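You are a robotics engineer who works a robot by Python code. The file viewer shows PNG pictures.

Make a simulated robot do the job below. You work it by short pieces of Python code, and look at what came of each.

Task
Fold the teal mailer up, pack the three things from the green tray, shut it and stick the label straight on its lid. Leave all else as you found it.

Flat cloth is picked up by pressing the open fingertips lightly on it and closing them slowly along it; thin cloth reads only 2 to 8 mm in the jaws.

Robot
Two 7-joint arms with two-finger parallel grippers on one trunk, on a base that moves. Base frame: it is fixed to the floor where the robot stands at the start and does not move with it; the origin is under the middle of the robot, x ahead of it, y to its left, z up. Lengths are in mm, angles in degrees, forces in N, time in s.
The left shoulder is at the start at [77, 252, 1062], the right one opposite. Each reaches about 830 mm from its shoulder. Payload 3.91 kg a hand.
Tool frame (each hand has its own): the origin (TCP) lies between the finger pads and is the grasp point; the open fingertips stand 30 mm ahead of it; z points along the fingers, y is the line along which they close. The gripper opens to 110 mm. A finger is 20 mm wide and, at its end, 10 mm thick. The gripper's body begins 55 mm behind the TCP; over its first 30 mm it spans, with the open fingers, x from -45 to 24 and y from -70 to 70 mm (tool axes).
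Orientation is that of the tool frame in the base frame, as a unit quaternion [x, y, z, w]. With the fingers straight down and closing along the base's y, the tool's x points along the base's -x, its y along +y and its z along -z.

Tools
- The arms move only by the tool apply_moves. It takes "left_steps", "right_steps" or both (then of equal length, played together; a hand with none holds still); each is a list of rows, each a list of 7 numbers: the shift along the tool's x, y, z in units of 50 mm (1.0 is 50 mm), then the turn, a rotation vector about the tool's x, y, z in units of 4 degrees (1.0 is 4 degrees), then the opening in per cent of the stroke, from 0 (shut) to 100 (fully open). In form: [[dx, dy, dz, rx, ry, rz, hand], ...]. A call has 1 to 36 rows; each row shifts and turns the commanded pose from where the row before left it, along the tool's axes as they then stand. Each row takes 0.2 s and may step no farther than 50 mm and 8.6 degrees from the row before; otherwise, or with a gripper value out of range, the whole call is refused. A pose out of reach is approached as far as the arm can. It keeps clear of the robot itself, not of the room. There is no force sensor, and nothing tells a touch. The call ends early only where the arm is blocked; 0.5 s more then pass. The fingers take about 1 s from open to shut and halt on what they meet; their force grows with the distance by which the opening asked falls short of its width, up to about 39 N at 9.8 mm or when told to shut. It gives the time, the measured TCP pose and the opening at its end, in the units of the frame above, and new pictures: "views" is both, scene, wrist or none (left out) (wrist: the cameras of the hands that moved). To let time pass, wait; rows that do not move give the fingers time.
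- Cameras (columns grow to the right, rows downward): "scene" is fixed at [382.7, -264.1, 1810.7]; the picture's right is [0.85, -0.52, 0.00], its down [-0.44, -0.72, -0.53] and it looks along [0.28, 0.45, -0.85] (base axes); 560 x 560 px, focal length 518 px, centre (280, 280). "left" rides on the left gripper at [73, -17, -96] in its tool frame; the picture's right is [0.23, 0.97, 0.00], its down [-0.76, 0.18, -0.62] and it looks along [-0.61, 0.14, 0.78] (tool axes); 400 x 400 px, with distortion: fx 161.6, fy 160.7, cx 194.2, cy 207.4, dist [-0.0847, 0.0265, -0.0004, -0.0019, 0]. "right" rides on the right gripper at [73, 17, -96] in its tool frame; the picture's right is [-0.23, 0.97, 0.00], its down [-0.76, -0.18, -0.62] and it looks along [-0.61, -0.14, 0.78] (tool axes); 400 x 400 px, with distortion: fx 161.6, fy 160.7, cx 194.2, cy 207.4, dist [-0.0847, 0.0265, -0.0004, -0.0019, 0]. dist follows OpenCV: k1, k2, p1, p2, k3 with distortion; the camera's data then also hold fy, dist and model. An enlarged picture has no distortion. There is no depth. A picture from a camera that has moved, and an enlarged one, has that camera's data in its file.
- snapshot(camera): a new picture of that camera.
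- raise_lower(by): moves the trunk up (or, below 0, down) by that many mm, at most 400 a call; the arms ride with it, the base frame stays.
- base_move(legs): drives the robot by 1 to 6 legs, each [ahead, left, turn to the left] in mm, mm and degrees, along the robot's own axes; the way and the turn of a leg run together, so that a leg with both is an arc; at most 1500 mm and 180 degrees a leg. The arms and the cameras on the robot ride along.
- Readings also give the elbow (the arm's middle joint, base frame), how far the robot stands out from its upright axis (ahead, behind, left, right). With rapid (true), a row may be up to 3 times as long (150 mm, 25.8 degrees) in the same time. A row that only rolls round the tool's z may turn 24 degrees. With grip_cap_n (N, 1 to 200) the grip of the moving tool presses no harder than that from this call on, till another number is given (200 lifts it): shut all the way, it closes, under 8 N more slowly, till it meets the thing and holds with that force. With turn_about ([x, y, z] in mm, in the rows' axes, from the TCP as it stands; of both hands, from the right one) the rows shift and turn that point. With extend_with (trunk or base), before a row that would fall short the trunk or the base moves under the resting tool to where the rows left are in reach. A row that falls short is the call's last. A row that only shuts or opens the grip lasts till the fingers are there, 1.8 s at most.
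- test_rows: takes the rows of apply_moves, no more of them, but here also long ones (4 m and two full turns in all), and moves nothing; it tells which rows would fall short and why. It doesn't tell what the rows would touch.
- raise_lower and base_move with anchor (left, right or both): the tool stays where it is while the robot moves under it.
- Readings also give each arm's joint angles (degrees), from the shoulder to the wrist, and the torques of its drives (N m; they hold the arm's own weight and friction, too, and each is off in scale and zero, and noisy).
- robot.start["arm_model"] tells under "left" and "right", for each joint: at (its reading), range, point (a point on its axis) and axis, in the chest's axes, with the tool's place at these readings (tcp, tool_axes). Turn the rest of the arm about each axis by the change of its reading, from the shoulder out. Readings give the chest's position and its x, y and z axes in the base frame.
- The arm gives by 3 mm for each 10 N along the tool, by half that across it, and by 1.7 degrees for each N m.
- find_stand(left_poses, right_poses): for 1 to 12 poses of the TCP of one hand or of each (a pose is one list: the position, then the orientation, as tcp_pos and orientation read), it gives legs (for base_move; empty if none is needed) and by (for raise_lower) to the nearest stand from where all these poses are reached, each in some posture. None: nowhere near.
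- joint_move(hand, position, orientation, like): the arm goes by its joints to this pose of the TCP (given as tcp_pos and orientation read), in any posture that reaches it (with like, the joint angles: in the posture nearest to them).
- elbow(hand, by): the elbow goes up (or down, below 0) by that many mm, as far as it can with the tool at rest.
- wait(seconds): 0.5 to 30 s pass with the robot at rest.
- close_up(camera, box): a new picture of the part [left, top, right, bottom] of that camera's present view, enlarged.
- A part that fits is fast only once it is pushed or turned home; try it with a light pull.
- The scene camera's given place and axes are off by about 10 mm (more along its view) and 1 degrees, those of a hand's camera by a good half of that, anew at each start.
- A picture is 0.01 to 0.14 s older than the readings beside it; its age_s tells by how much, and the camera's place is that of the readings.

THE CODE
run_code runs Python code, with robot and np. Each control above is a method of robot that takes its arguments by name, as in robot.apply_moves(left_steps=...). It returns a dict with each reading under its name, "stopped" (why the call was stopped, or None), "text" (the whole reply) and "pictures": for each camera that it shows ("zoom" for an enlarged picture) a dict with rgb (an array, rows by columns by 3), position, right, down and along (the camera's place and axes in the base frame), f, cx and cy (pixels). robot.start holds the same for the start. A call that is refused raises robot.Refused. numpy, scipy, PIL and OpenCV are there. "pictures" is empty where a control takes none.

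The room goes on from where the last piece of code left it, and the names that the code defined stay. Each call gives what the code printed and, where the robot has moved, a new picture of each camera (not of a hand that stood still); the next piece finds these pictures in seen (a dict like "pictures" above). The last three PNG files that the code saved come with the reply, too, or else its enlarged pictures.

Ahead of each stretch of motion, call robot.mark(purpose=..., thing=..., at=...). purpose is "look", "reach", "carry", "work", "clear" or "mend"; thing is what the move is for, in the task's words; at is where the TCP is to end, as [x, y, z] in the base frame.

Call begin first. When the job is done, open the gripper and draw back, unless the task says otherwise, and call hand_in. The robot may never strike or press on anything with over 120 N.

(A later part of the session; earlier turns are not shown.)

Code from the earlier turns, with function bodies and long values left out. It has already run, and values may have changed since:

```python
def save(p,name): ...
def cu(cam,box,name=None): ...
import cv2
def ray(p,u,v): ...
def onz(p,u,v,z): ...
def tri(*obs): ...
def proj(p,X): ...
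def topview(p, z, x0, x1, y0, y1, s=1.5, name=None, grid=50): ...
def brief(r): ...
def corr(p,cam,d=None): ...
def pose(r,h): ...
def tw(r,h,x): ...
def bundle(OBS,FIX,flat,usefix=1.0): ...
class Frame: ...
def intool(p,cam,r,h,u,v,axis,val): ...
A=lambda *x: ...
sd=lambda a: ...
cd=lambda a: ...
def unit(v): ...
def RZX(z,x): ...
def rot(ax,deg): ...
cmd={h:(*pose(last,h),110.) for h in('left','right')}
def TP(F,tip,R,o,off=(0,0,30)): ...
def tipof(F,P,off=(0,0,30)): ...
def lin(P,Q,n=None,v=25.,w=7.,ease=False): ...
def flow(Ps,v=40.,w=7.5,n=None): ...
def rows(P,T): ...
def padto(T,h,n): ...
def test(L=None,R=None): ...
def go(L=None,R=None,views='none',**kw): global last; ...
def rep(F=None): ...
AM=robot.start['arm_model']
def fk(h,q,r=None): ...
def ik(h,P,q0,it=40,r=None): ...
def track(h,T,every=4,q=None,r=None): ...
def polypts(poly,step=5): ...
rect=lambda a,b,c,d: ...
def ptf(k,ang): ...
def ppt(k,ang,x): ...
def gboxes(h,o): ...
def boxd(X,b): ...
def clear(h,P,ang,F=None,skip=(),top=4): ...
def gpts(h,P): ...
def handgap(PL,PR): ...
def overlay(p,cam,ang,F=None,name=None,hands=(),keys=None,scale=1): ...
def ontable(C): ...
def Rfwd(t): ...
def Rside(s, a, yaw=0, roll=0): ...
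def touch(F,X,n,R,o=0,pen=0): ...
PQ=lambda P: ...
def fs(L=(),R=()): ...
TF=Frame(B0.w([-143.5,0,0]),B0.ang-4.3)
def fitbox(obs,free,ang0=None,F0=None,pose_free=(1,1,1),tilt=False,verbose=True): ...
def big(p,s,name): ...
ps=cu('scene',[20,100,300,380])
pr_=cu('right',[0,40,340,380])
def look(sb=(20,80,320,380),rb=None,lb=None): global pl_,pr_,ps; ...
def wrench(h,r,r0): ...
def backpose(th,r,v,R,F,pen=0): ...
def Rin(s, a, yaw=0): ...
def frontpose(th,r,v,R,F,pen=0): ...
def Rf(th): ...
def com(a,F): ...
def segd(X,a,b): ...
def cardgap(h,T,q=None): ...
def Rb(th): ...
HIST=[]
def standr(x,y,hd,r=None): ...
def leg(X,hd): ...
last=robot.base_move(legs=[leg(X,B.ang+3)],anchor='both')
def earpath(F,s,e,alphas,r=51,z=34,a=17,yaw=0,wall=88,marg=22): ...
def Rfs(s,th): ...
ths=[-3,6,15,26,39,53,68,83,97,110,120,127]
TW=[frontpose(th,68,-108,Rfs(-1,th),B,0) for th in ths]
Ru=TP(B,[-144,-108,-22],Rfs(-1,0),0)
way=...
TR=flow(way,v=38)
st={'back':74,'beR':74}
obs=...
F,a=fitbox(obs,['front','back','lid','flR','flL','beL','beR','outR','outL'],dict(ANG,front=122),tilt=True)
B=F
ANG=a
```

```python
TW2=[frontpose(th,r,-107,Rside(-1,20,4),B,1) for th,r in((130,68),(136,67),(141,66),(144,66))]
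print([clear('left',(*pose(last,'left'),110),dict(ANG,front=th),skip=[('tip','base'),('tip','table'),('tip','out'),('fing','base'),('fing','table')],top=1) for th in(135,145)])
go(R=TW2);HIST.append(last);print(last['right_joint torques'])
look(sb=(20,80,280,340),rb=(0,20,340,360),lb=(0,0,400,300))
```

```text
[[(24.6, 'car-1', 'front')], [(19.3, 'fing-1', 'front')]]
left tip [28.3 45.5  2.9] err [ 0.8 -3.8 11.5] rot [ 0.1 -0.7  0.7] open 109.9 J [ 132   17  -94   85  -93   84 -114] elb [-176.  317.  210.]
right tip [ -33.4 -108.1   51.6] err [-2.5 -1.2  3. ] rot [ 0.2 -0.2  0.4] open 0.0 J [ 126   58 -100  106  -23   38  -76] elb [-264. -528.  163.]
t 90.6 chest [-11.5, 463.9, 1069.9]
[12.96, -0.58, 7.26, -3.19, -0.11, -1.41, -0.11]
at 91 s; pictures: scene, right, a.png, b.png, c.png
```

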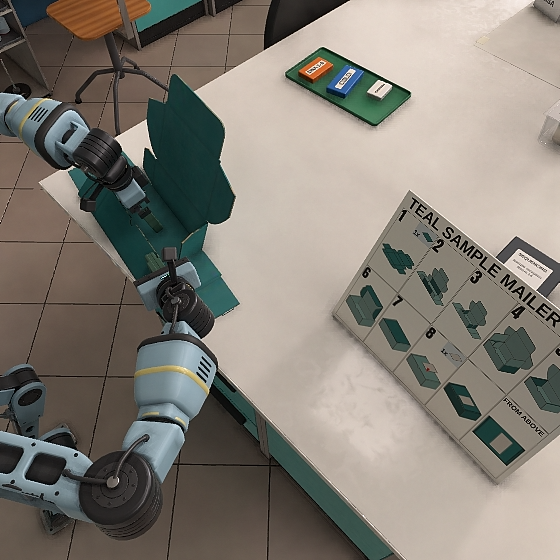

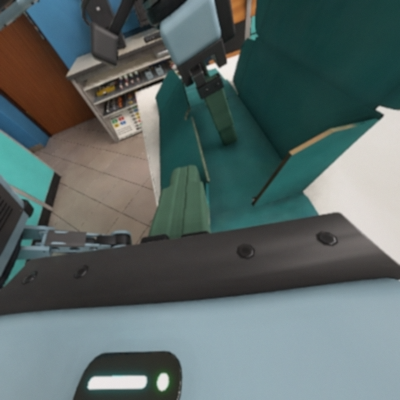

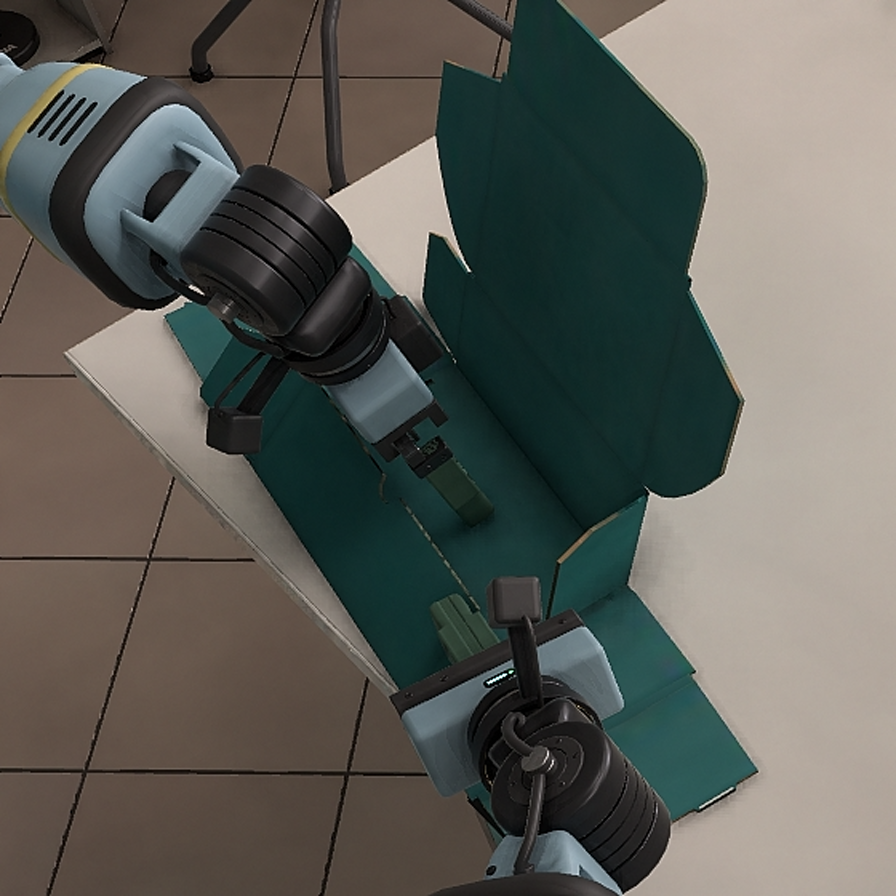

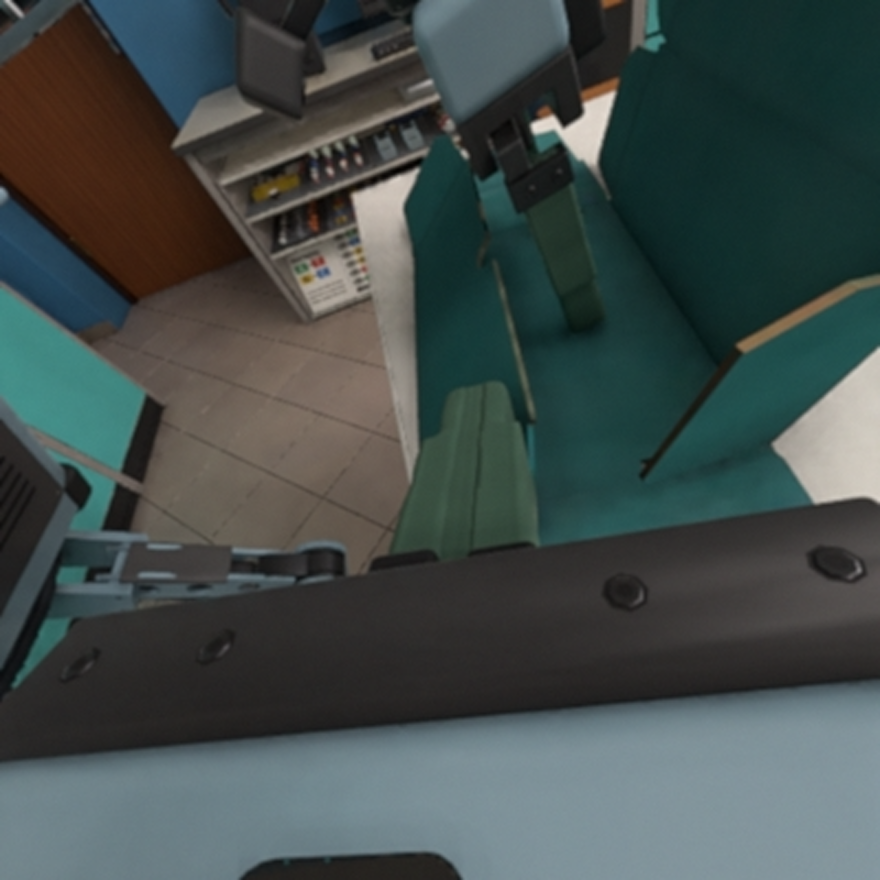

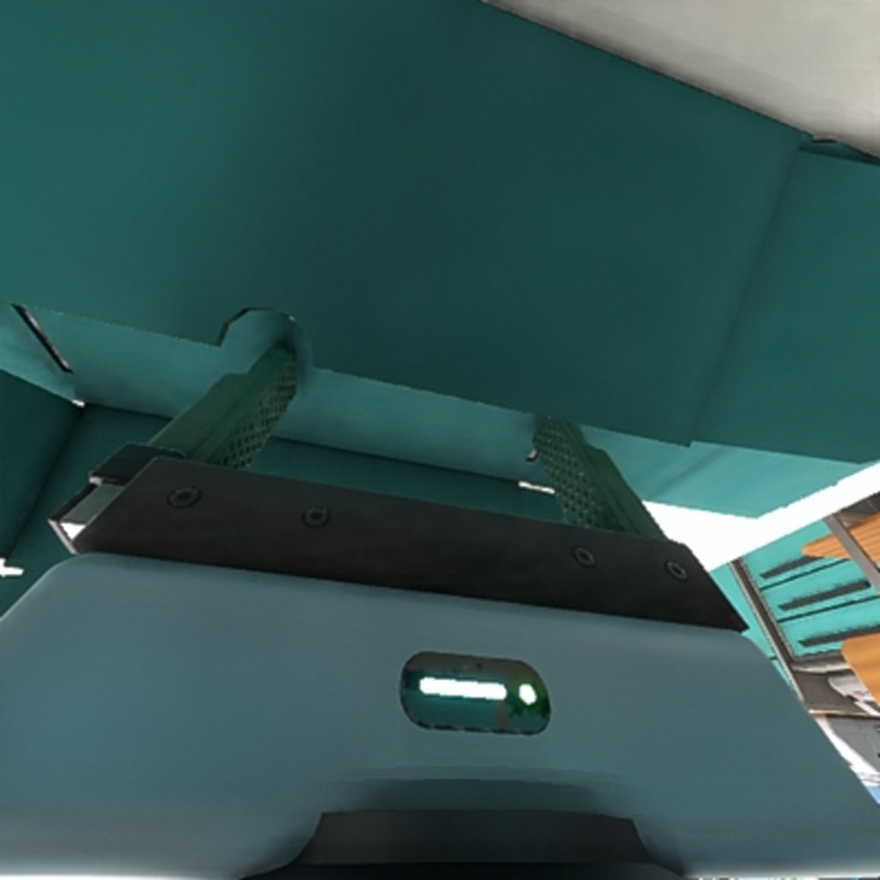

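```python
TW3=[frontpose(th,r,-107,Rside(-1,20,4),B,1) for th,r in((149,66),(152,66))]
go(R=TW3);HIST.append(last);print(last['right_joint torques'])
pm=cu('left',(0,0,400,300));big(pm,2.2,'c.png')
TWb=[frontpose(th,r,v,Rside(-1,np.interp(th,[60,140],[17,20]),np.interp(th,[60,140],[6,4])),B,0) for th,r,v in((142,66,-107),(128,66,-107),(113,66,-107),(98,66,-107),(84,64,-109),(71,58,-120),(60,48,-145))]
pre=TP(B,[-116,-165,33],Rside(-1,17,3),0)
TWb+=[pre]
print([clear('right',P,dict(ANG,front=75),skip=[('tip','front'),('tip','feR')],top=1) for P in TWb[-3:]])
robot.mark(purpose='reach',thing='right front ear of the teal mailer',at=list(map(float,pre[0])))
go(R=TWb)
look(sb=(20,80,280,340),rb=(0,20,340,360))
```

```text
left tip [28.3 45.6  3. ] err [ 0.7 -3.6 11.6] rot [-0.  -0.8  0.6] open 109.7 J [ 132   17  -94   85  -93   84 -114] elb [-176.  317.  210.]
right tip [ -28.4 -108.3   48.7] err [-4.2 -1.4  7.3] rot [ 0.3 -0.2  0.6] open 0.0 J [ 125   57 -100  104  -23   38  -77] elb [-259. -522.  160.]
t 91.6 chest [-11.2, 463.3, 1070.7]
[10.58, -0.8, 4.21, -3.69, -0.87, -1.86, -0.03]
[[(-0.9, 'fing+1', 'feR')], [(8.2, 'fing+1', 'feR')], [(9.8, 'fing+1', 'feR')]]
left tip [28.2 45.6  2.8] err [ 0.8 -3.6 11.5] rot [-0.  -0.6  0.6] open 109.7 J [ 131   17  -94   85  -93   84 -114] elb [-177.  316.  211.]
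right tip [-117.1 -165.9   33.3] err [-1.1 -0.9  0.2] rot [ 0.2 -0.3  0. ] open 0.0 J [118  76 -98 120 -22  39 -84] elb [-354. -581.  151.]
t 94.2 chest [-12.5, 463.8, 1076.5]
at 94 s; pictures: scene, right, c.png, a.png, b.png
```

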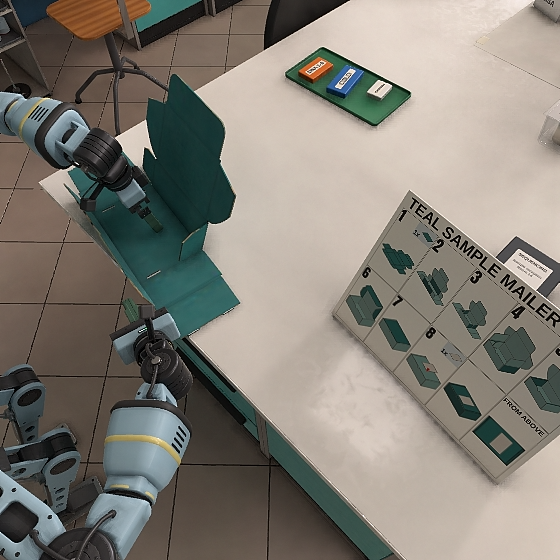

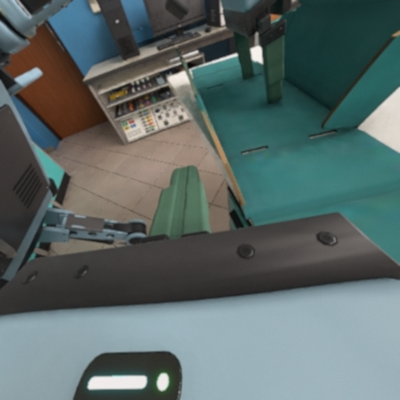

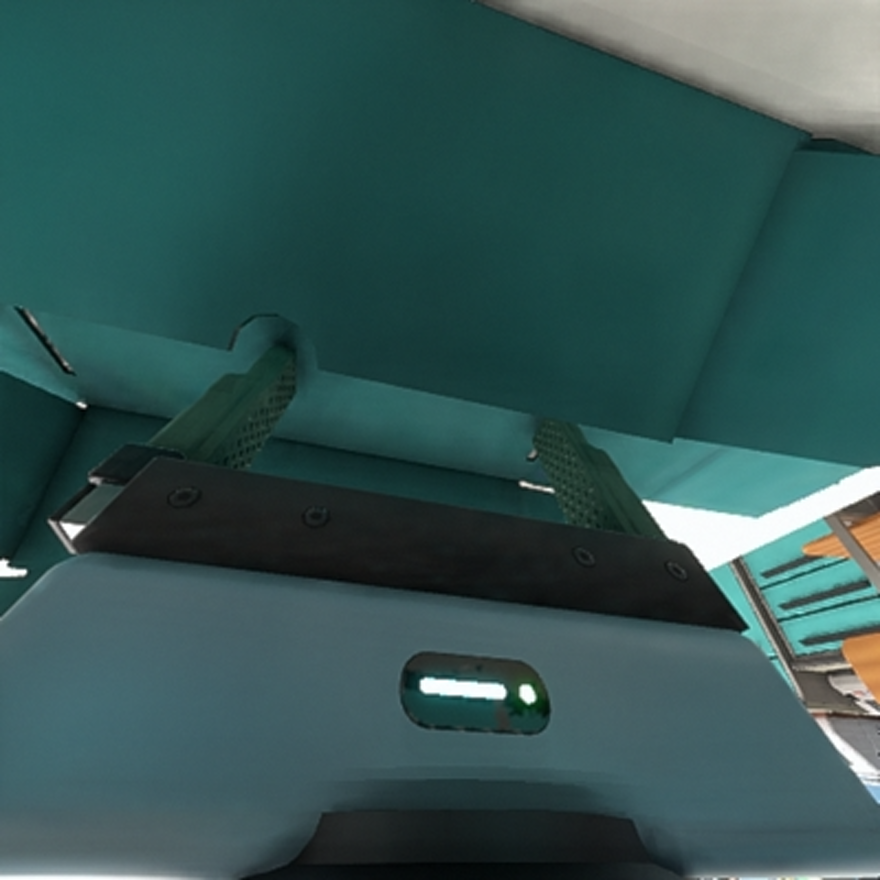

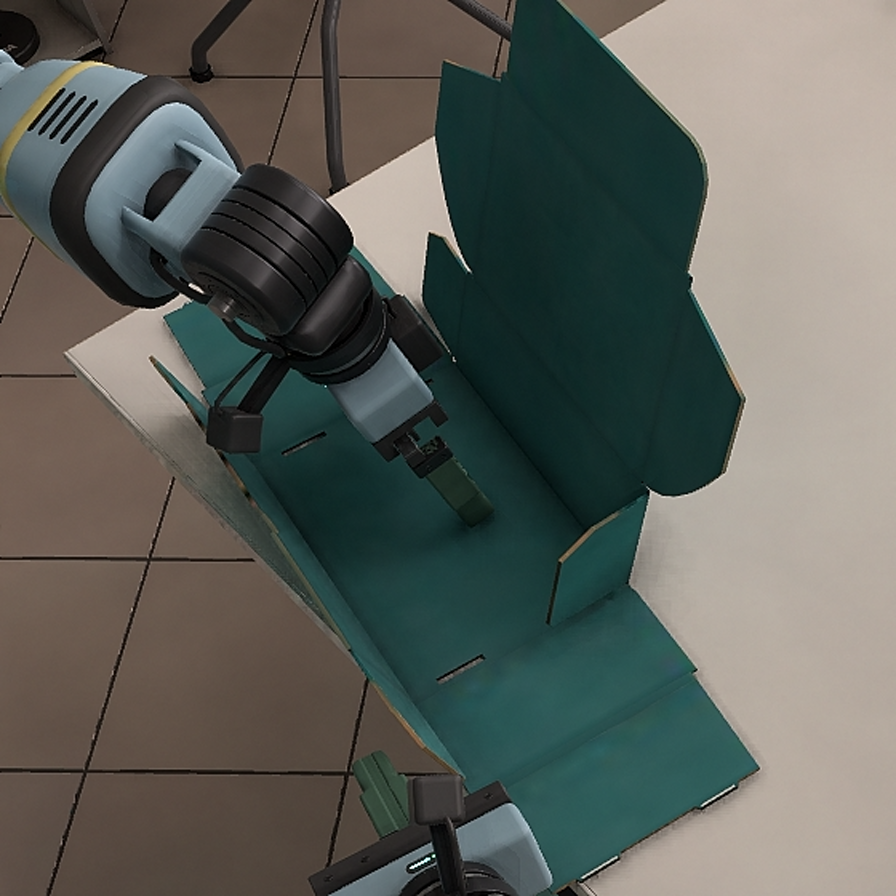

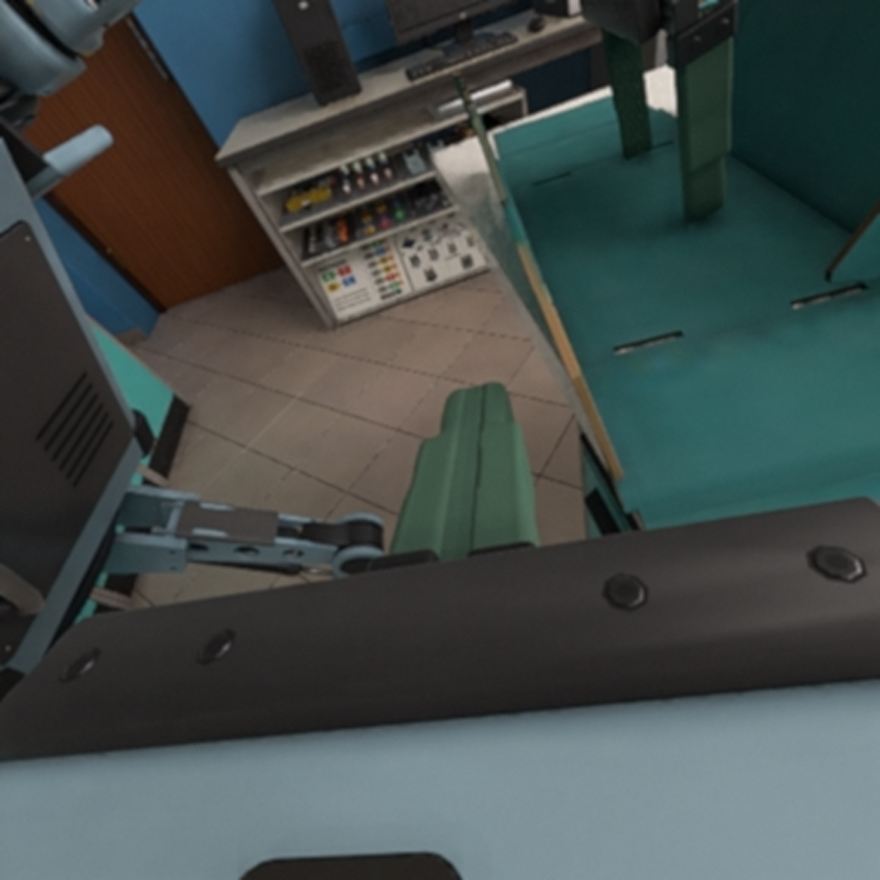

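```python
obs=[('scene',ps,1.6,{'A':(461,669),'C':(304,443),'Q':(744,400),'Q2':(726,472),'QL':(444,62),'TR':(692,278),'S1':(429,233),'P':(558,562),'P2':(590,530),'G2':(759,768),'R':(697,670),'H':(163,317),'J':(150,358),'K2':(423,749),'FR':(349,650)}),
('right',pr_,2.2,{'A':(649,342),'B':(829,295),'P0':(828,278),'K':(618,478),'K2':(575,375),'J':(457,78)})]
F,a=fitbox(obs,['front','back','lid','flR','flL','beL','beR','feL','feR'],dict(ANG,front=75))
B=F;ANG=a
overlay(ps,'scene',a,F,name='a.png',scale=1.6);
als=[-10,3,17,32,47,62,77,92,107,121,134,144,151,155]
TE=earpath(B,-1,-1,als,yaw=0)
LM=lambda:(*pose(last,'left'),last['left_opening'])
RM=lambda:(*pose(last,'right'),last['right_opening'])
for al,P in zip(als,TE): print(al,tipof(B,P).round(0),round(P[2]),clear('right',P,dict(ANG,front=88,feR=al),top=4),handgap(LM(),P))
print(test(R=lin(cmd['right'],TE[0],n=1)+TE[1:]))
```

```text
s A 0.7; s C 2.1; s Q 1.2; s Q2 0.9; s QL 0.5; s TR 0.4; s S1 1.3; s P 0.1; s P2 0.1; s G2 1.3; s R 0.7; s H 0.9; s J 1.0; s K2 27.2; s FR 1.1; r A 1.7; r B 1.9; r P0 0.2; r K 26.9; r K2 24.4; r J 4.9; 
frame in TF [95.4 24.2  0. ] yaw -8.23 dz,pitch,roll [-0. -0. -0.] {'back': 70.2, 'front': 75.6, 'lid': -1.9, 'flR': 0.4, 'flL': -0.1, 'beL': -8.9, 'beR': 74.3, 'outR': -0.4, 'outL': 0.4, 'feL': -5.7, 'feR': 3.1}
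-10 [ -97. -164.   34.] 0 [(-4.6, 'tip+1', 'feR'), (0.9, 'fing+1', 'feR'), (5.3, 'tip-1', 'feR'), (5.7, 'fing-1', 'feR')] (160.1, 'tip+1')
3 [ -85. -166.   34.] 0 [(-1.2, 'tip+1', 'feR'), (1.2, 'fing+1', 'feR'), (8.7, 'tip-1', 'feR'), (9.9, 'fing-1', 'feR')] (155.9, 'tip+1')
17 [ -74. -164.   34.] 0 [(-0.5, 'tip+1', 'feR'), (2.9, 'fing+1', 'feR'), (8.3, 'tip-1', 'feR'), (11.3, 'body2', 'table')] (149.2, 'tip+1')
32 [ -64. -159.   34.] 5 [(-0.0, 'tip+1', 'feR'), (8.4, 'fing+1', 'feR'), (11.3, 'body2', 'table'), (11.9, 'tip-1', 'feR')] (140.3, 'tip+1')
47 [ -62. -152.   34.] 22 [(0.0, 'tip+1', 'feR'), (9.7, 'body2', 'inR'), (11.3, 'body2', 'table'), (14.4, 'fing+1', 'feR')] (129.9, 'tip+1')
62 [ -64. -142.   34.] 43 [(-0.0, 'tip+1', 'feR'), (9.4, 'body2', 'inR'), (11.3, 'body2', 'table'), (16.6, 'body', 'inR')] (118.1, 'tip+1')
77 [ -69. -130.   34.] 63 [(0.2, 'tip+1', 'feR'), (9.3, 'body2', 'inR'), (11.3, 'body2', 'table'), (16.5, 'body', 'inR')] (105.4, 'tip+1')
92 [ -64. -117.   34.] 69 [(0.5, 'tip+1', 'feR'), (9.2, 'body2', 'inR'), (11.3, 'body2', 'table'), (16.5, 'body', 'inR')] (91.3, 'tip+1')
107 [ -61. -104.   34.] 68 [(0.6, 'tip+1', 'feR'), (9.1, 'body2', 'inR'), (11.3, 'body2', 'table'), (16.3, 'tip-1', 'feR')] (78.0, 'tip+1')
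121 [-59. -92.  34.] 56 [(0.9, 'tip+1', 'feR'), (7.8, 'fing-1', 'feR'), (7.8, 'fing-1', 'front'), (7.8, 'tip-1', 'feR')] (68.1, 'tip+1')
134 [-60. -82.  34.] 44 [(1.1, 'tip+1', 'feR'), (2.2, 'fing-1', 'feR'), (2.3, 'fing-1', 'front'), (2.4, 'tip-1', 'front')] (62.0, 'tip+1')
144 [-62. -75.  34.] 35 [(0.2, 'fing-1', 'feR'), (0.2, 'fing-1', 'front'), (0.4, 'tip-1', 'front'), (1.1, 'tip+1', 'feR')] (60.4, 'tip+1')
151 [-65. -71.  34.] 30 [(0.1, 'fing-1', 'feR'), (0.2, 'fing-1', 'front'), (0.4, 'tip-1', 'front'), (1.0, 'tip+1', 'feR')] (61.0, 'tip+1')
155 [-66. -69.  34.] 27 [(0.1, 'fing-1', 'feR'), (0.1, 'fing-1', 'front'), (0.4, 'tip-1', 'front'), (1.0, 'tip+1', 'feR')] (62.0, 'tip+1')
every row is in reach
at 94 s; pictures: scene, a.png
```

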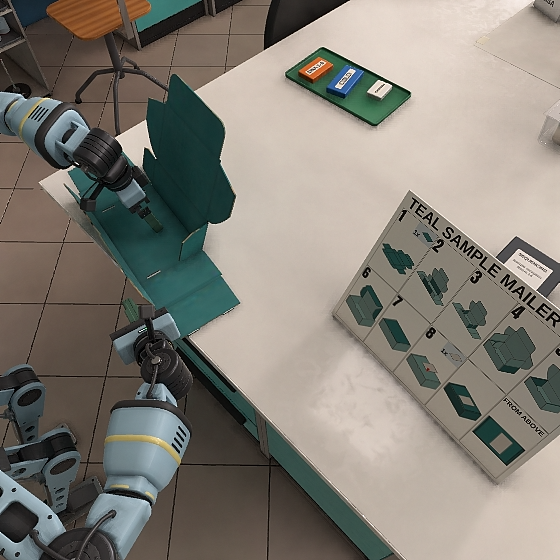

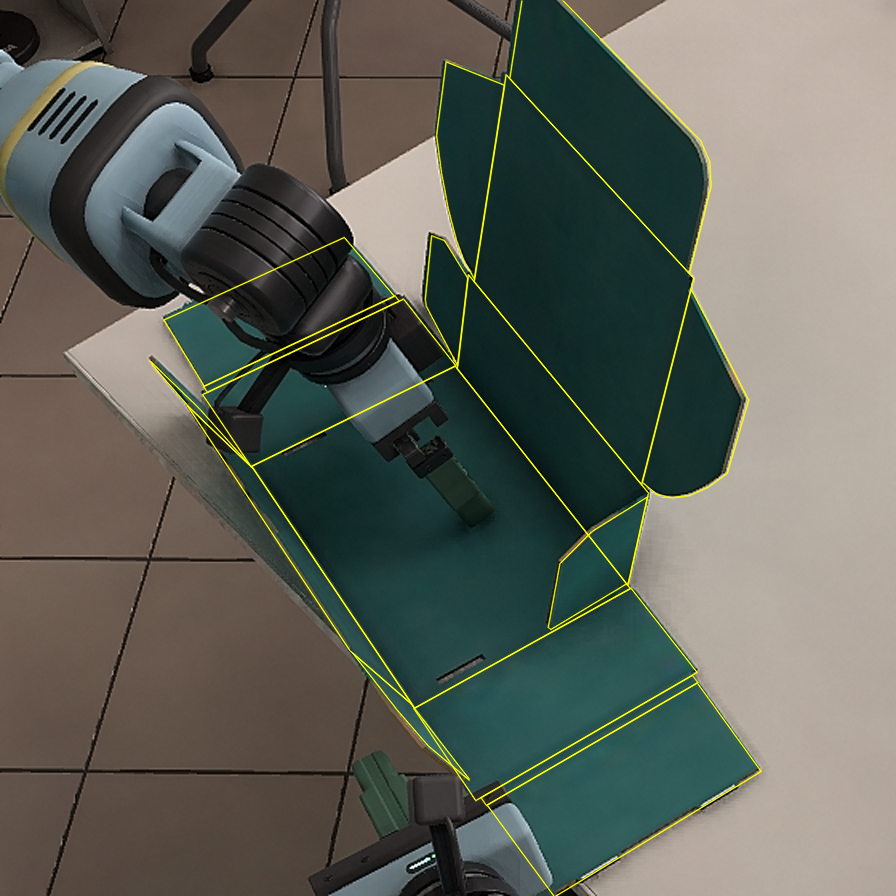

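```python
robot.mark(purpose='work',thing='right front ear of the teal mailer (fold in)',at=list(map(float,TE[-1][0])))
go(R=lin(cmd['right'],TE[0],n=1)+TE[1:]);HIST.append(last);pm=cu('right',(0,20,340,360));big(pm,2.2,'c.png')
Rout=TP(B,[-72,-165,42],Rside(-1,17,3),50)
TRo=flow([cmd['right'],TP(B,[-65,-100,35],Rside(-1,17,0),45),Rout],v=24)
print([clear('right',P,dict(ANG,front=80,feR=76),skip=[('','feR')],top=1) for P in TRo])
robot.mark(purpose='clear',thing='right front ear of the teal mailer',at=list(map(float,Rout[0])))
go(R=TRo)
look(sb=(20,80,280,340),rb=(0,20,340,360))
```

```text
left tip [28.5 46.6  2.8] err [ 0.8 -3.6 11.5] rot [-0.  -0.6  0.6] open 109.7 J [ 132   17  -94   85  -93   84 -114] elb [-172.  319.  211.]
right tip [-68.1 -69.5  35. ] err [-1.7 -0.1  1. ] rot [-0.  -0.2  0.1] open 17.2 J [ 122   56 -101  110  -20   33  -82] elb [-258. -512.  154.]
t 97.4 chest [-10.5, 463.0, 1071.2]
[[(-4.1, 'fing-1', 'front')], [(0.8, 'tip-1', 'front')], [(3.4, 'tip-1', 'front')], [(13.2, 'body2', 'inR')], [(15.5, 'body2', 'inR')], [(19.3, 'body2', 'table')]]
left tip [28.5 46.6  2.8] err [ 0.8 -3.6 11.5] rot [-0.  -0.6  0.6] open 109.5 J [ 132   17  -94   85  -93   85 -114] elb [-172.  319.  211.]
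right tip [ -72.4 -165.3   42.9] err [-0.5 -0.3  0.8] rot [ 0.2 -0.3 -0.2] open 52.9 J [ 123   70 -100  111  -18   43  -85] elb [-326. -562.  154.]
t 99.6 chest [-10.3, 464.2, 1071.1]
at 100 s; pictures: scene, right, c.png, a.png, b.png
```

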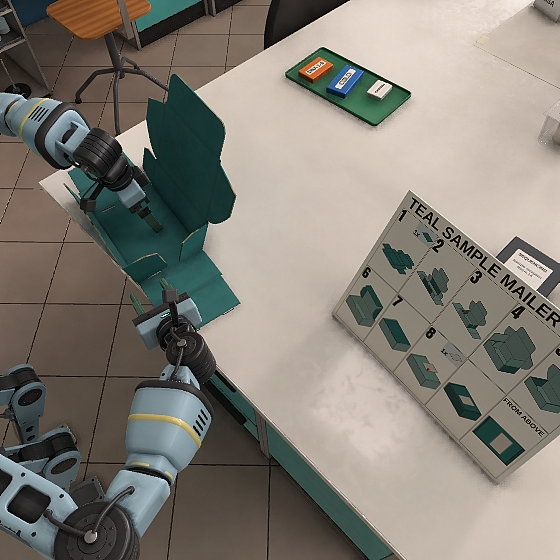

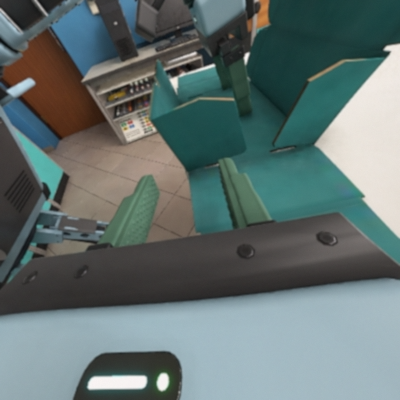

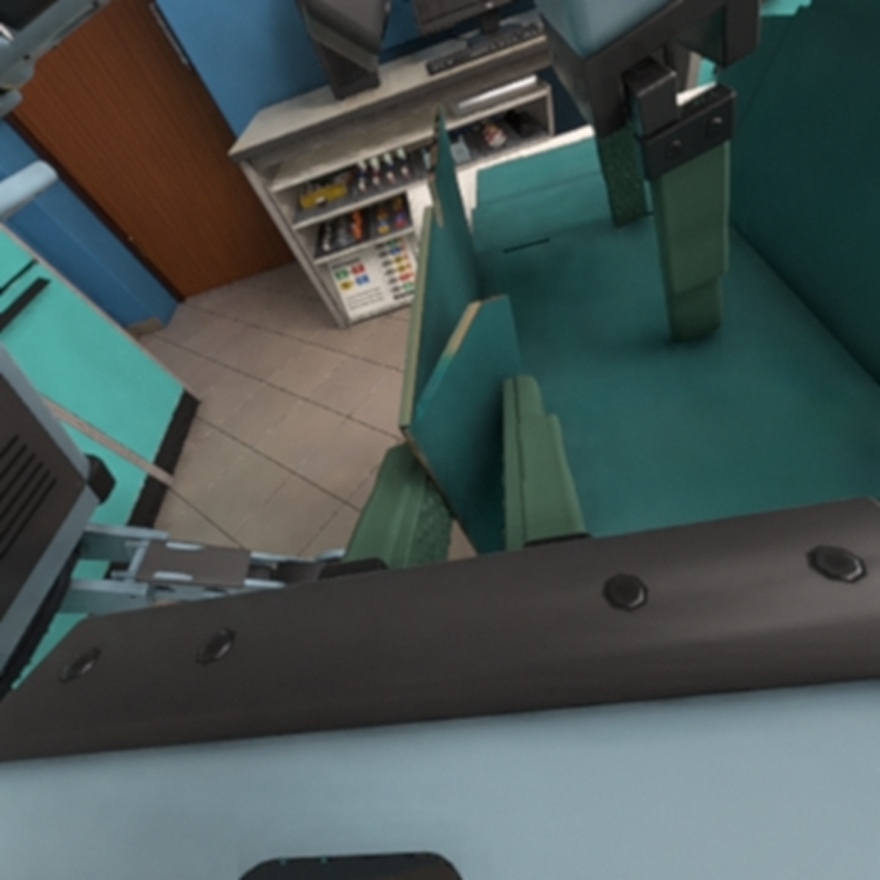

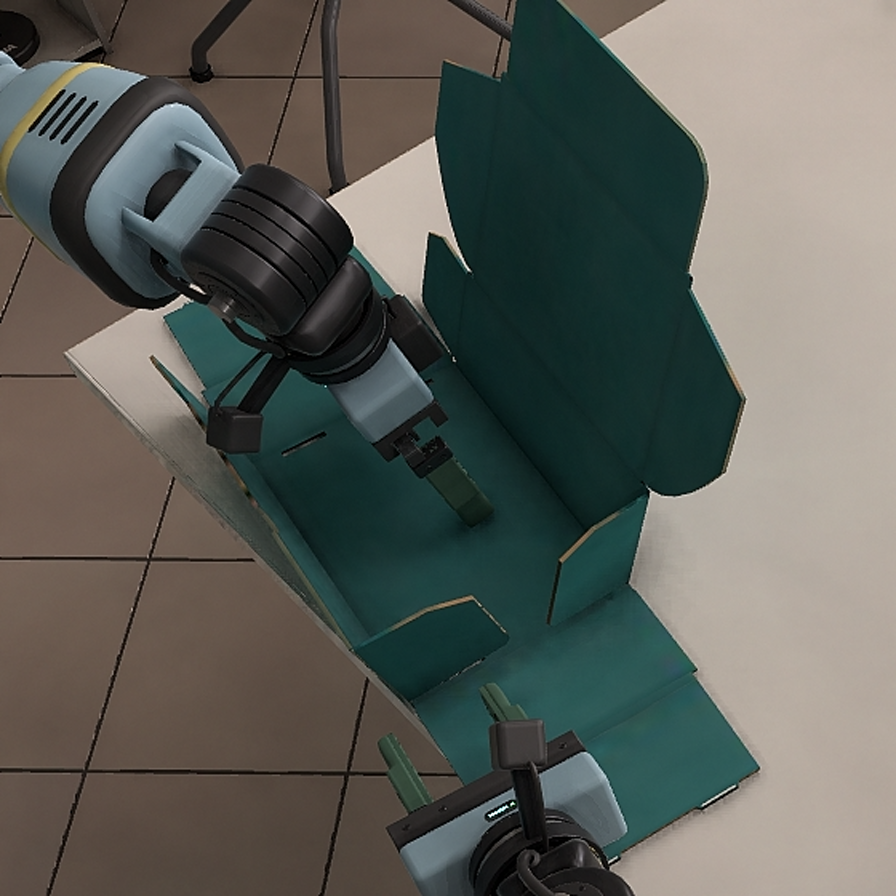

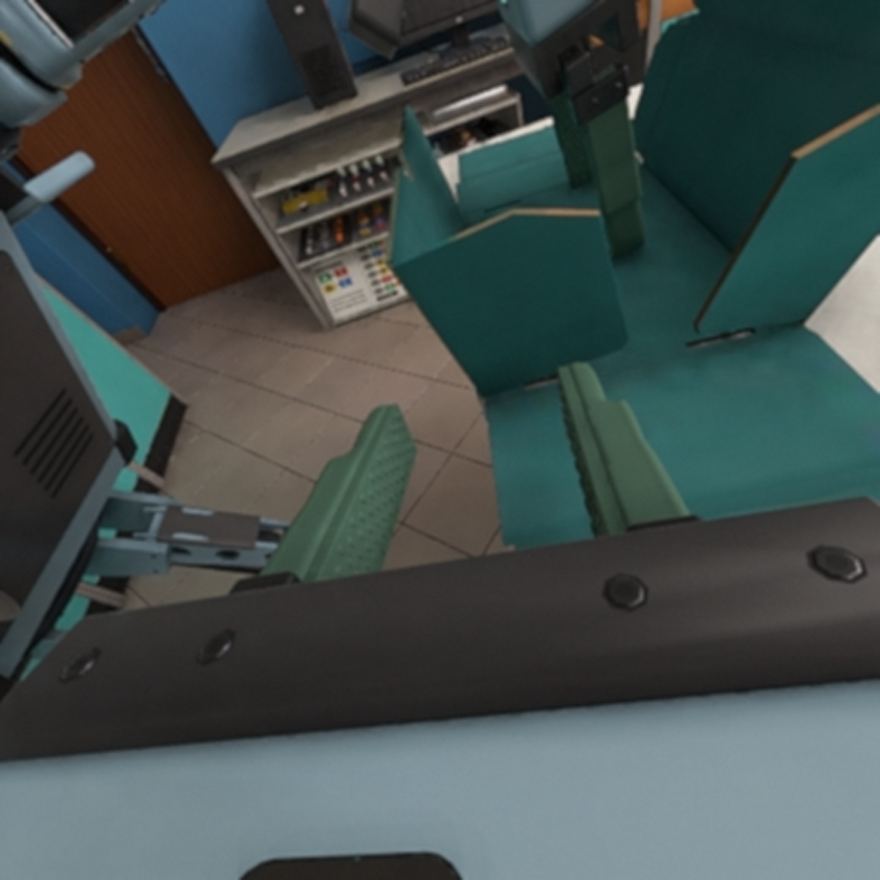

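```python
obs=[('scene',ps,1.6,{'C':(304,443),'Q':(744,400),'Q2':(726,472),'QL':(444,62),'TR':(692,278),'S1':(429,233),'P':(558,562),'P2':(590,530),'G2':(759,768),'R':(697,670),'H':(163,317),'J':(152,356),'K':(472,597),'K2':(428,609),'K0':(508,640),'FR':(354,650),'E':(412,703)}),
('right',pr_,2.2,{'B':(722,337),'P0':(698,327),'P':(794,157),'K':(600,213),'K2':(512,212),'K0':(627,343),'FR':(391,263),'E':(483,396),'O':(503,543),'L':(805,323)})]
F,a=fitbox(obs,['front','back','lid','flR','flL','beL','beR','feL','feR'],dict(ANG,feR=80))
B=F;ANG=a
def rows(P,T):
    out=[];o=OPEN.get('cur',P[2]) if False else P[2]
    for Q in T:
        d=P[1].inv().apply(Q[0]-P[0])/50;w=np.degrees((P[1].inv()*Q[1]).as_rotvec())/4
        out.append([*map(float,d),*map(float,w),float(np.clip(Q[2]/1.1,0,100))]);P=Q
    return out
OPEN={}
def quant(o0,T):
    """opening changes by 0 or by at least 3.3 mm a row, and still ends where asked"""
    os=[P[2] for P in T];out=[];cur=o0
    for i,o in enumerate(os):
        if abs(o-cur)>=3.3 and (abs(o-os[-1])>=3.3 or o==os[-1]): cur=o
        elif abs(o-os[-1])<3.3 and abs(os[-1]-cur)>=3.3 and all(abs(x-os[-1])<3.3 for x in os[i:]): cur=os[-1]
        out.append(cur)
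    return [(P[0],P[1],float(o)) for P,o in zip(T,out)]
_go=go
def go(L=None,R=None,**kw): return _go(quant(cmd['left'][2],L) if L else None,quant(cmd['right'][2],R) if R else None,**kw)
def sideang(s,h0,be):
    n='L' if s>0 else 'R';return {'out'+n:h0,'sp'+n:be/2,'in'+n:be/2}
def pinchpose(F,s,h0,be,r,utip,o,dz=0,camout=True,yaw=0):
    """fingers along the box (+x) either side of the inner wall, r from its crease"""
    n='L' if s>0 else 'R';Rp,t=ptf('in'+n,sideang(s,h0,be))
    R0=RZX([cd(yaw),s*sd(yaw),0],[0,s*(1 if camout else -1),0])
    return TP(F,Rp.apply([utip,s*(202.5+r),-1.5+dz])+t,Rp*R0,o)
for v in(-200,-237,-257,-277): print(v,'table edge at u',B.l(TF.w([0,TF.l(B.w([-60,v,0]))[1],0]))[0].round(1))
for co in(True,False):
    q=A(last['right_joint angles']);print('camout',co)
    T=[pinchpose(B,-1,0,0,48,-90,30,camout=co)]+[pinchpose(B,-1,h,b,48,-25,0,camout=co) for h,b in((10,0),(5,50),(3,100),(3,150),(30,90),(60,70),(88,60))]
    TT=lin(cmd['right'],T[0])
    for P in TT: q,e,_=ik('right',P,q,15)
    print(len(TT),q.round(0),round(e))
    for P0_,P in zip(T,T[1:]):
        for Q in lin(P0_,P): q,e,_=ik('right',Q,q,15)
        print(tipof(B,P).round(0),q.round(0),round(e))
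```

```text
s C 1.3; s Q 1.3; s Q2 0.9; s QL 0.9; s TR 0.5; s S1 0.8; s P 0.2; s P2 0.3; s G2 1.1; s R 1.4; s H 0.3; s J 0.4; s K 0.7; s K2 1.2; s K0 0.1; s FR 2.7; s E 1.8; r B 0.5; r P0 1.3; r P 1.1; r K 0.8; r K2 2.2; r K0 0.9; r FR 2.4; r E 2.4; r O 1.7; r L 2.6; 
frame in TF [95.6 25.2  0. ] yaw -8.41 dz,pitch,roll [0. 0. 0.] {'back': 70.1, 'front': 76.2, 'lid': -1.9, 'flR': 0.0, 'flL': 0.7, 'beL': -8.4, 'beR': 73.7, 'outR': -0.4, 'outL': 0.4, 'feL': -5.2, 'feR': 81.9}
-200 table edge at u -66.9
-237 table edge at u -61.6
-257 table edge at u -58.7
-277 table edge at u -55.8
camout True
19 [ 113.   61. -127.  144.  140.   98. -163.] 43
[ -25. -248.   22.] [ 130.   56. -133.  141.  154.   92. -165.] 0
[ -25. -229.   48.] [ 157.   32. -147.  144.  164.  101. -172.] 167
[ -25. -189.   55.] [ 170.   -1. -147.  144.  164.   95. -172.] 396
[ -25. -154.   31.] [ 170.  -23. -147.  144.  164.   62. -172.] 547
[ -25. -163.   86.] [ 170.  -16. -147.  144.  164.   81. -172.] 466
[ -25. -125.  110.] [ 170.  -20. -139.  144.  164.   66. -172.] 570
[-25. -76. 108.] [ 170.  -13. -122.  144.  164.   27. -172.] 720
camout False
16 [ 125.   56. -140.  144. -164.  115.   26.] 338
[ -25. -248.   22.] [ 155.   24. -147.  144. -164.  104.   52.] 87
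[ -25. -229.   48.] [ 158.   25. -147.  144. -164.  103.    4.] 58
[ -25. -189.   55.] [ 159.   14. -147.  143. -164.  105.  -39.] 42
[ -25. -154.   31.] [ 154.    6. -147.  138. -164.  108.  -86.] 36
[ -25. -163.   86.] [ 162.   14. -147.  142. -164.  102.  -60.] 10
[ -25. -125.  110.] [ 161.   15. -137.  140. -163.  103.  -79.] 0
[-25. -76. 108.] [ 160.    6. -133.  134. -155.  103.  -95.] 0
at 100 s; pictures: none, as the robot has not moved
```

```python
def fkf(h,q,r):
    m=AM[h];R=np.eye(3);t=np.zeros(3);pts=np.zeros((7,3));axs=np.zeros((7,3))
    for i in range(7):
        p=_P[h][i];a=_A[h][i];pts[i]=R@p+t;axs[i]=R@a
        Ri=cv2.Rodrigues(a*np.radians(q[i]-m['at'][i]))[0];t=R@(p-Ri@p)+t;R=R@Ri
    C=np.array(r['chest axes']).T;c=A(r['chest position'])
    return C@(R@A(m['tcp'])+t)+c,C@R@np.array(m['tool_axes']).T,pts@C.T+c,axs@C.T
_P={h:A(AM[h]['point']) for h in AM};_A={h:np.array([unit(a) for a in AM[h]['axis']]) for h in AM}
def ik(h,P,q0,it=40,r=None):
    r=r or last;q=A(q0).copy();rg=A(AM[h]['range']).copy();rg[3,1]=140;Rt=P[1].as_matrix()
    for k in range(it):
        p,R,pts,axs=fkf(h,q,r);e=np.r_[(P[0]-p)/200,cv2.Rodrigues(Rt@R.T)[0][:,0]]
        J=np.r_[np.cross(axs,p-pts).T/200,axs.T];Ji=J.T@np.linalg.inv(J@J.T+2e-3*np.eye(6))
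        push=np.clip(rg[:,0]+25-q,0,None)-np.clip(q-rg[:,1]+25,0,None);push[3]=0
        dq=np.degrees(Ji@e)+((np.eye(7)-Ji@J)@(0.15*push) if k<it-5 else 0)
        dq*=min(1,12/(np.abs(dq).max()+1e-9));q=np.clip(q+dq,rg[:,0],rg[:,1])
        if np.abs(dq).max()<0.1: break
    p,R,pts,_=fkf(h,q,r)
    return q,np.linalg.norm(P[0]-p)+3*np.degrees(np.linalg.norm(cv2.Rodrigues(Rt@R.T)[0])),pts
def runpath(h,keys,q,rr,P0=None):
    worst=0;out=[];P0=P0 or keys[0]
    for P in keys:
        for Q in lin(P0,P,v=40,w=10): q,e,_=ik(h,Q,q,14,rr);worst=max(worst,e)
        out.append(q.round(0).astype(int));P0=P
    return worst,out
def seq(co,yaw):
    return [pinchpose(B,-1,0,0,48,-90,30,camout=co,yaw=yaw)]+[pinchpose(B,-1,h,b,48,-25,0,camout=co,yaw=yaw) for h,b in((10,0),(3,75),(3,145),(45,80),(88,55))]
for (u,v,dh) in[(-620,-30,-15),(-640,-10,-20),(-660,-30,-15),(-640,40,-25),(-600,60,-25)]:
    X=B.w([u,v,0]);rr=standr(X[0],X[1],B.ang+dh)
    ql,el,_=ik('left',cmd['left'],last['left_joint angles'],60,rr);q0,e0,_=ik('right',cmd['right'],last['right_joint angles'],60,rr)
    print((u,v,dh),'L',ql.round(0),round(el),'R',q0.round(0),round(e0))
    for co in(True,False):
        for yaw in(0,-15):
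            w,o=runpath('right',seq(co,yaw),q0,rr,cmd['right']);print('   ',co,yaw,round(w),o[0],o[3],o[-1])
```

```text
(-620, -30, -15) L [ 132.   42.  -96.   92.  -94.   85. -115.] 0 R [121.  30. -96.  76. -15.  56. -87.] 0
    True 0 0 [ 34  -7 -20 125  -8 -39 -90] [  93   18  -81  111  -24  -73 -157] [ 106    5  -83  107  -13  -84 -153]
    True -15 0 [ 42  16 -24 125  12 -36 -81] [ 104   11  -88  107  -10  -93 -153] [ 112   -3  -83  100   -1  -99 -151]
    False 0 374 [ 129   27 -130  125  -20  -87 -147] [ 170  -23 -147  110   35  -64 -172] [ 170  -23 -147  104   49  -67 -172]
    False -15 449 [ 127   39 -128  125  -35  -64 -146] [ 170  -23 -147  101   63  -59 -172] [ 170  -23 -147   98   67  -67 -172]
(-640, -10, -20) L [ 132.   46.  -96.   92.  -95.   85. -115.] 0 R [120.  18. -96.  58. -14.  66. -90.] 0
    True 0 0 [ 41  -5 -23 118  -5 -38 -87] [  96   14  -83  103  -22  -66 -154] [ 107    2  -83  100  -12  -76 -152]
    True -15 0 [ 52  18 -32 116  15 -32 -77] [ 108    7  -91   99   -7  -85 -149] [ 115   -6  -86   93    2  -91 -149]
    False 0 370 [ 131   22 -130  118  -19  -79 -143] [ 170  -23 -147  104   25  -60 -172] [ 170  -23 -147   98   42  -60 -172]
    False -15 466 [ 129   33 -128  116  -36  -57 -139] [ 170  -23 -147   96   56  -52 -172] [ 170  -23 -147   92   64  -60 -172]
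(-660, -30, -15) L [ 131.   38.  -96.   81.  -94.   84. -122.] 0 R [120.  22. -96.  61. -14.  63. -89.] 0
    True 0 0 [ 40  -8 -19 118  -8 -37 -88] [  95   16  -80  102  -23  -68 -155] [ 106    4  -82   98  -13  -77 -153]
    True -15 0 [ 49  15 -27 117  13 -34 -80] [ 106    8  -88   98   -8  -87 -151] [ 114   -4  -84   91    1  -92 -151]
    False 0 362 [ 130   24 -130  118  -18  -81 -144] [ 170  -23 -147  102   33  -55 -172] [ 170  -23 -147   95   49  -57 -172]
    False -15 436 [ 129   35 -128  117  -34  -60 -141] [ 170  -23 -147   97   23   -2 -172] [ 170  -23 -147   89  -12    8 -139]
(-640, 40, -25) L [ 133.   46.  -97.   93.  -95.   86. -110.] 0 R [119.   9. -95.  40. -14.  80. -93.] 0
    True 0 0 [ 47   0 -23 113   4 -36 -87] [  98   15  -83  100  -21  -57 -153] [ 108    4  -83   99  -10  -68 -152]
    True -15 0 [ 61  24 -39 109  22 -25 -74] [ 114    8  -97   98   -3  -78 -144] [ 120   -3  -90   94    7  -84 -145]
    False 0 335 [ 131   24 -130  113  -24  -69 -140] [ 170  -23 -147  103   13  -60 -172] [ 170  -23 -147   98   31  -56 -172]
    False -15 381 [ 128   33 -126  109  -43  -48 -133] [ 170  -23 -147   93   23   -6 -172] [ 170  -23 -147   92   25   -3 -172]
(-600, 60, -25) L [ 133.   46.  -97.  100.  -95.   87. -102.] 0 R [120.  20. -96.  58. -14.  73. -92.] 0
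    True 0 0 [ 42   3 -20 120   9 -38 -91] [  95   22  -82  110  -21  -60 -155] [ 107   10  -83  110  -10  -73 -152]
    True -15 0 [ 55  29 -33 116  27 -26 -79] [ 109   14  -92  108   -7  -82 -149] [ 116    2  -86  105    4  -90 -149]
    False 0 326 [ 129   32 -129  120  -28  -70 -144] [ 170  -23 -147  112   14  -66 -172] [ 170  -23 -147  108   33  -63 -172]
    False -15 432 [ 127   41 -126  116  -46  -47 -135] [ 170  -23 -147  100   67  -46 -172] [ 170  -23 -147  103   59  -61 -172]
at 100 s; pictures: none, as the robot has not moved
```

```python
q0=[34,-7,-20,125,-8,-39,-90]
for yaw in(0,-10):
    keys=seq(True,yaw);q,e,_=ik('right',keys[0],q0,60);w,o=runpath('right',keys,q,last);print(yaw,round(e),round(w),*o,sep='\n  ')
    print([fs(R=[P]) for P in keys])
st=dict(ANG);st.pop('_T',None)
for h,b in((10,0),(5,40),(3,75),(3,110),(3,130),(3,145),(20,115),(45,80),(70,65),(88,55)):
    P=pinchpose(B,-1,h,b,48,-28,3);a=dict(st,**sideang(-1,h,b))
    print(h,b,tipof(B,P).round(0),clear('right',P,a,skip=[('tip','inR'),('fing','inR')],top=3),handgap(LM(),P),'edge',ppt('inR',a,[0,-280.5,-1.5]).round(0))
```

```text
0
  108
  108
  [  9   2  -3 140 -10 -37 -82]
  [ 27   6  -5 140 -10 -47 -87]
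  [  41   26  -26  140  -26  -65 -127]
  [  75   41  -69  138  -33  -88 -164]
  [  82   36  -64  140  -23  -95 -149]
  [  97   25  -77  135  -20 -106 -161]
['legs: [] by: 100.0', 'legs: [] by: 0.0', 'legs: [] by: 0.0', 'legs: [] by: 0.0', 'legs: [] by: 0.0', 'legs: [] by: 0.0']
-10
  100
  100
  [  9  14   2 140   8 -34 -83]
  [ 27  18  -2 140   7 -46 -87]
  [  52   33  -29  140  -11  -80 -124]
  [  83   35  -74  137  -27 -104 -164]
  [  88   30  -63  140  -15 -109 -151]
  [  99   18  -75  131  -16 -115 -163]
['legs: [] by: 100.0', 'legs: [] by: 0.0', 'legs: [] by: 100.0', 'legs: [] by: 0.0', 'legs: [] by: 0.0', 'legs: [] by: 0.0']
10 0 [ -28. -248.   22.] [(6.6, 'fing+1', 'table'), (11.5, 'tip+1', 'table'), (22.2, 'car+1', 'inR')] (192.8, 'body') edge [   0. -278.   27.]
5 40 [ -28. -236.   42.] [(22.2, 'car+1', 'inR'), (22.2, 'car-1', 'inR'), (26.3, 'fing+1', 'table')] (164.0, 'body') edge [   0. -257.   63.]
3 75 [ -28. -211.   54.] [(22.2, 'car+1', 'inR'), (22.2, 'car-1', 'inR'), (32.1, 'body', 'feR')] (153.2, 'body') edge [   0. -217.   83.]
3 110 [ -28. -181.   52.] [(21.9, 'body', 'front'), (22.0, 'body', 'feR'), (22.2, 'car+1', 'inR')] (127.2, 'body') edge [   0. -169.   80.]
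3 130 [ -28. -166.   44.] [(22.2, 'car+1', 'inR'), (22.2, 'car-1', 'inR'), (22.9, 'fing-1', 'outR')] (116.7, 'cam') edge [   0. -145.   66.]
3 145 [ -28. -157.   34.] [(13.0, 'fing-1', 'outR'), (17.1, 'tip-1', 'outR'), (18.0, 'fing-1', 'table')] (96.9, 'cam') edge [   0. -131.   50.]
20 115 [ -28. -159.   66.] [(18.5, 'tip-1', 'feR'), (18.9, 'fing-1', 'feR'), (19.4, 'car-1', 'front')] (107.5, 'cam') edge [   0. -138.   87.]
45 80 [ -28. -146.  100.] [(15.5, 'fing-1', 'feR'), (17.0, 'body', 'front'), (17.7, 'body', 'feR')] (89.4, 'body') edge [   0. -129.  124.]
70 65 [ -28. -109.  113.] [(13.6, 'car-1', 'front'), (17.0, 'body', 'front'), (17.7, 'body', 'feR')] (58.4, 'body') edge [  0. -88. 134.]
88 55 [-28. -79. 112.] [(12.1, 'car-1', 'front'), (17.0, 'body', 'front'), (17.3, 'fing-1', 'front')] (40.0, 'body') edge [  0. -55. 130.]
at 100 s; pictures: scene
```

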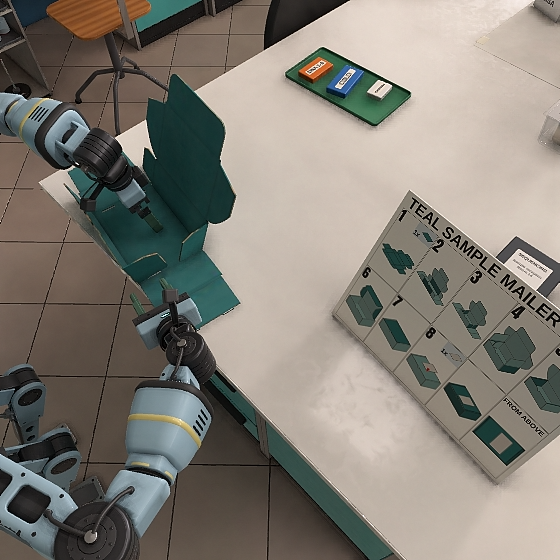

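```python
import inspect
look()
print(B.c,B.ang,ANG)
```

```text
[490.   519.94 903.  ] 4.65241781152391 {'back': np.float64(70.12046015024936), 'front': np.float64(76.18181475629719), 'lid': np.float64(-1.8583994874685335), 'flR': np.float64(0.0246658977793275), 'flL': np.float64(0.6731378971256675), 'beL': np.float64(-8.392931390567302), 'beR': np.float64(73.70927418839574), 'outR': np.float64(-0.382555331241818), 'outL': np.float64(0.38477390553314983), 'feL': np.float64(-5.227220515334463), 'feR': np.float64(81.90201686255416)}
at 100 s; pictures: a.png
```

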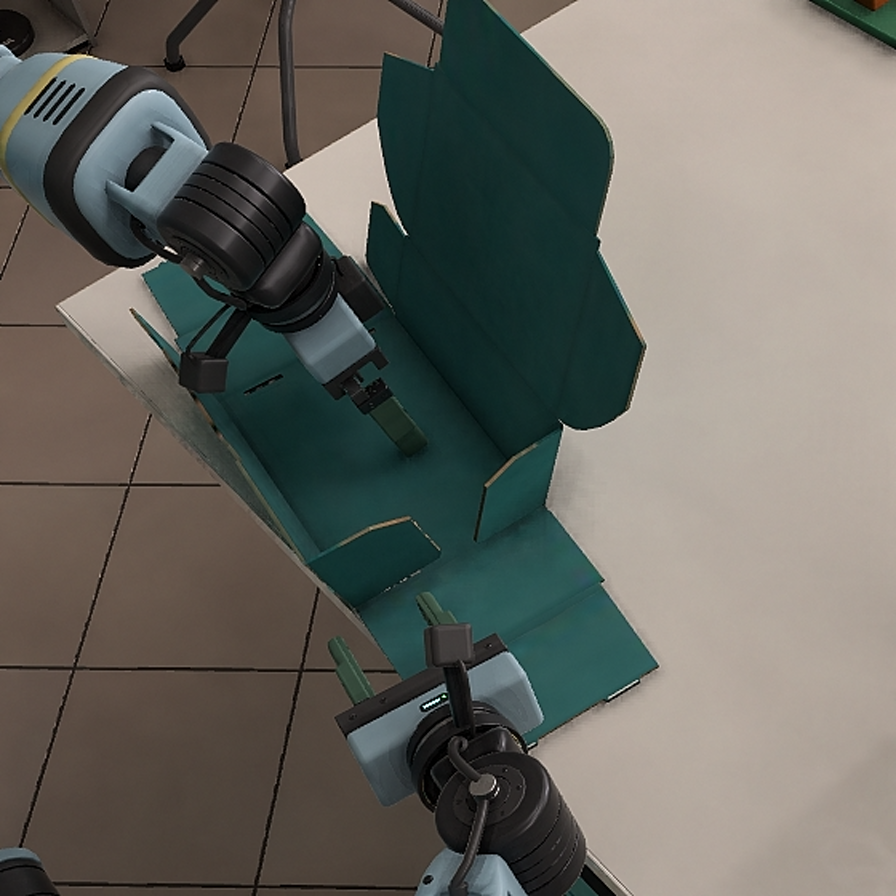

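```python
p0=robot.snapshot(camera='scene')['pictures']['scene'];big(p0,1.8,'a.png')
p1=robot.snapshot(camera='right')['pictures']['right'];big(p1,2,'b.png')
p2=robot.snapshot(camera='left')['pictures']['left'];big(p2,2,'c.png')
print({k:v for k,v in last.items() if k not in('pictures','text')})
```

```text
{'stopped': None, 'clock': 99.6, 'left_tcp_pos': [507.5, 567.3, 935.0], 'left_orientation': [-0.036, 0.992, 0.004, 0.118], 'left_opening': 109.5, 'left_joint angles': [132.0, 16.8, -93.5, 85.2, -93.1, 84.6, -113.9], 'left_joint torques': [12.02, -0.92, 1.47, 1.62, 0.96, 0.13, -0.15], 'left_elbow': [291.6, 822.4, 1114.1], 'right_tcp_pos': [432.6, 319.5, 954.6], 'right_orientation': [0.558, 0.577, 0.417, -0.426], 'right_opening': 52.9, 'right_joint angles': [122.8, 69.7, -99.7, 110.8, -18.4, 43.2, -85.2], 'right_joint torques': [12.03, 0.02, 8.08, -0.4, 0.64, -0.02, -0.01], 'right_elbow': [212.9, -68.9, 1056.7], "right joints allow a turn about the tool's z of": [280.0, -100.0], 'trunk travel left (down, up)': [-324.0, 190.0], 'robot x, y, heading': [-65.8, 459.3, 6.7], 'stands out': [616.0, 313.0, 385.0, 624.0], 'chest position': [-10.3, 464.2, 1071.1], 'chest axes': [[0.8395, 0.0977, -0.5345], [-0.1156, 0.9933, 0.0001], [0.531, 0.0617, 0.8452]]}
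at 100 s; pictures: a.png, b.png, c.png
```

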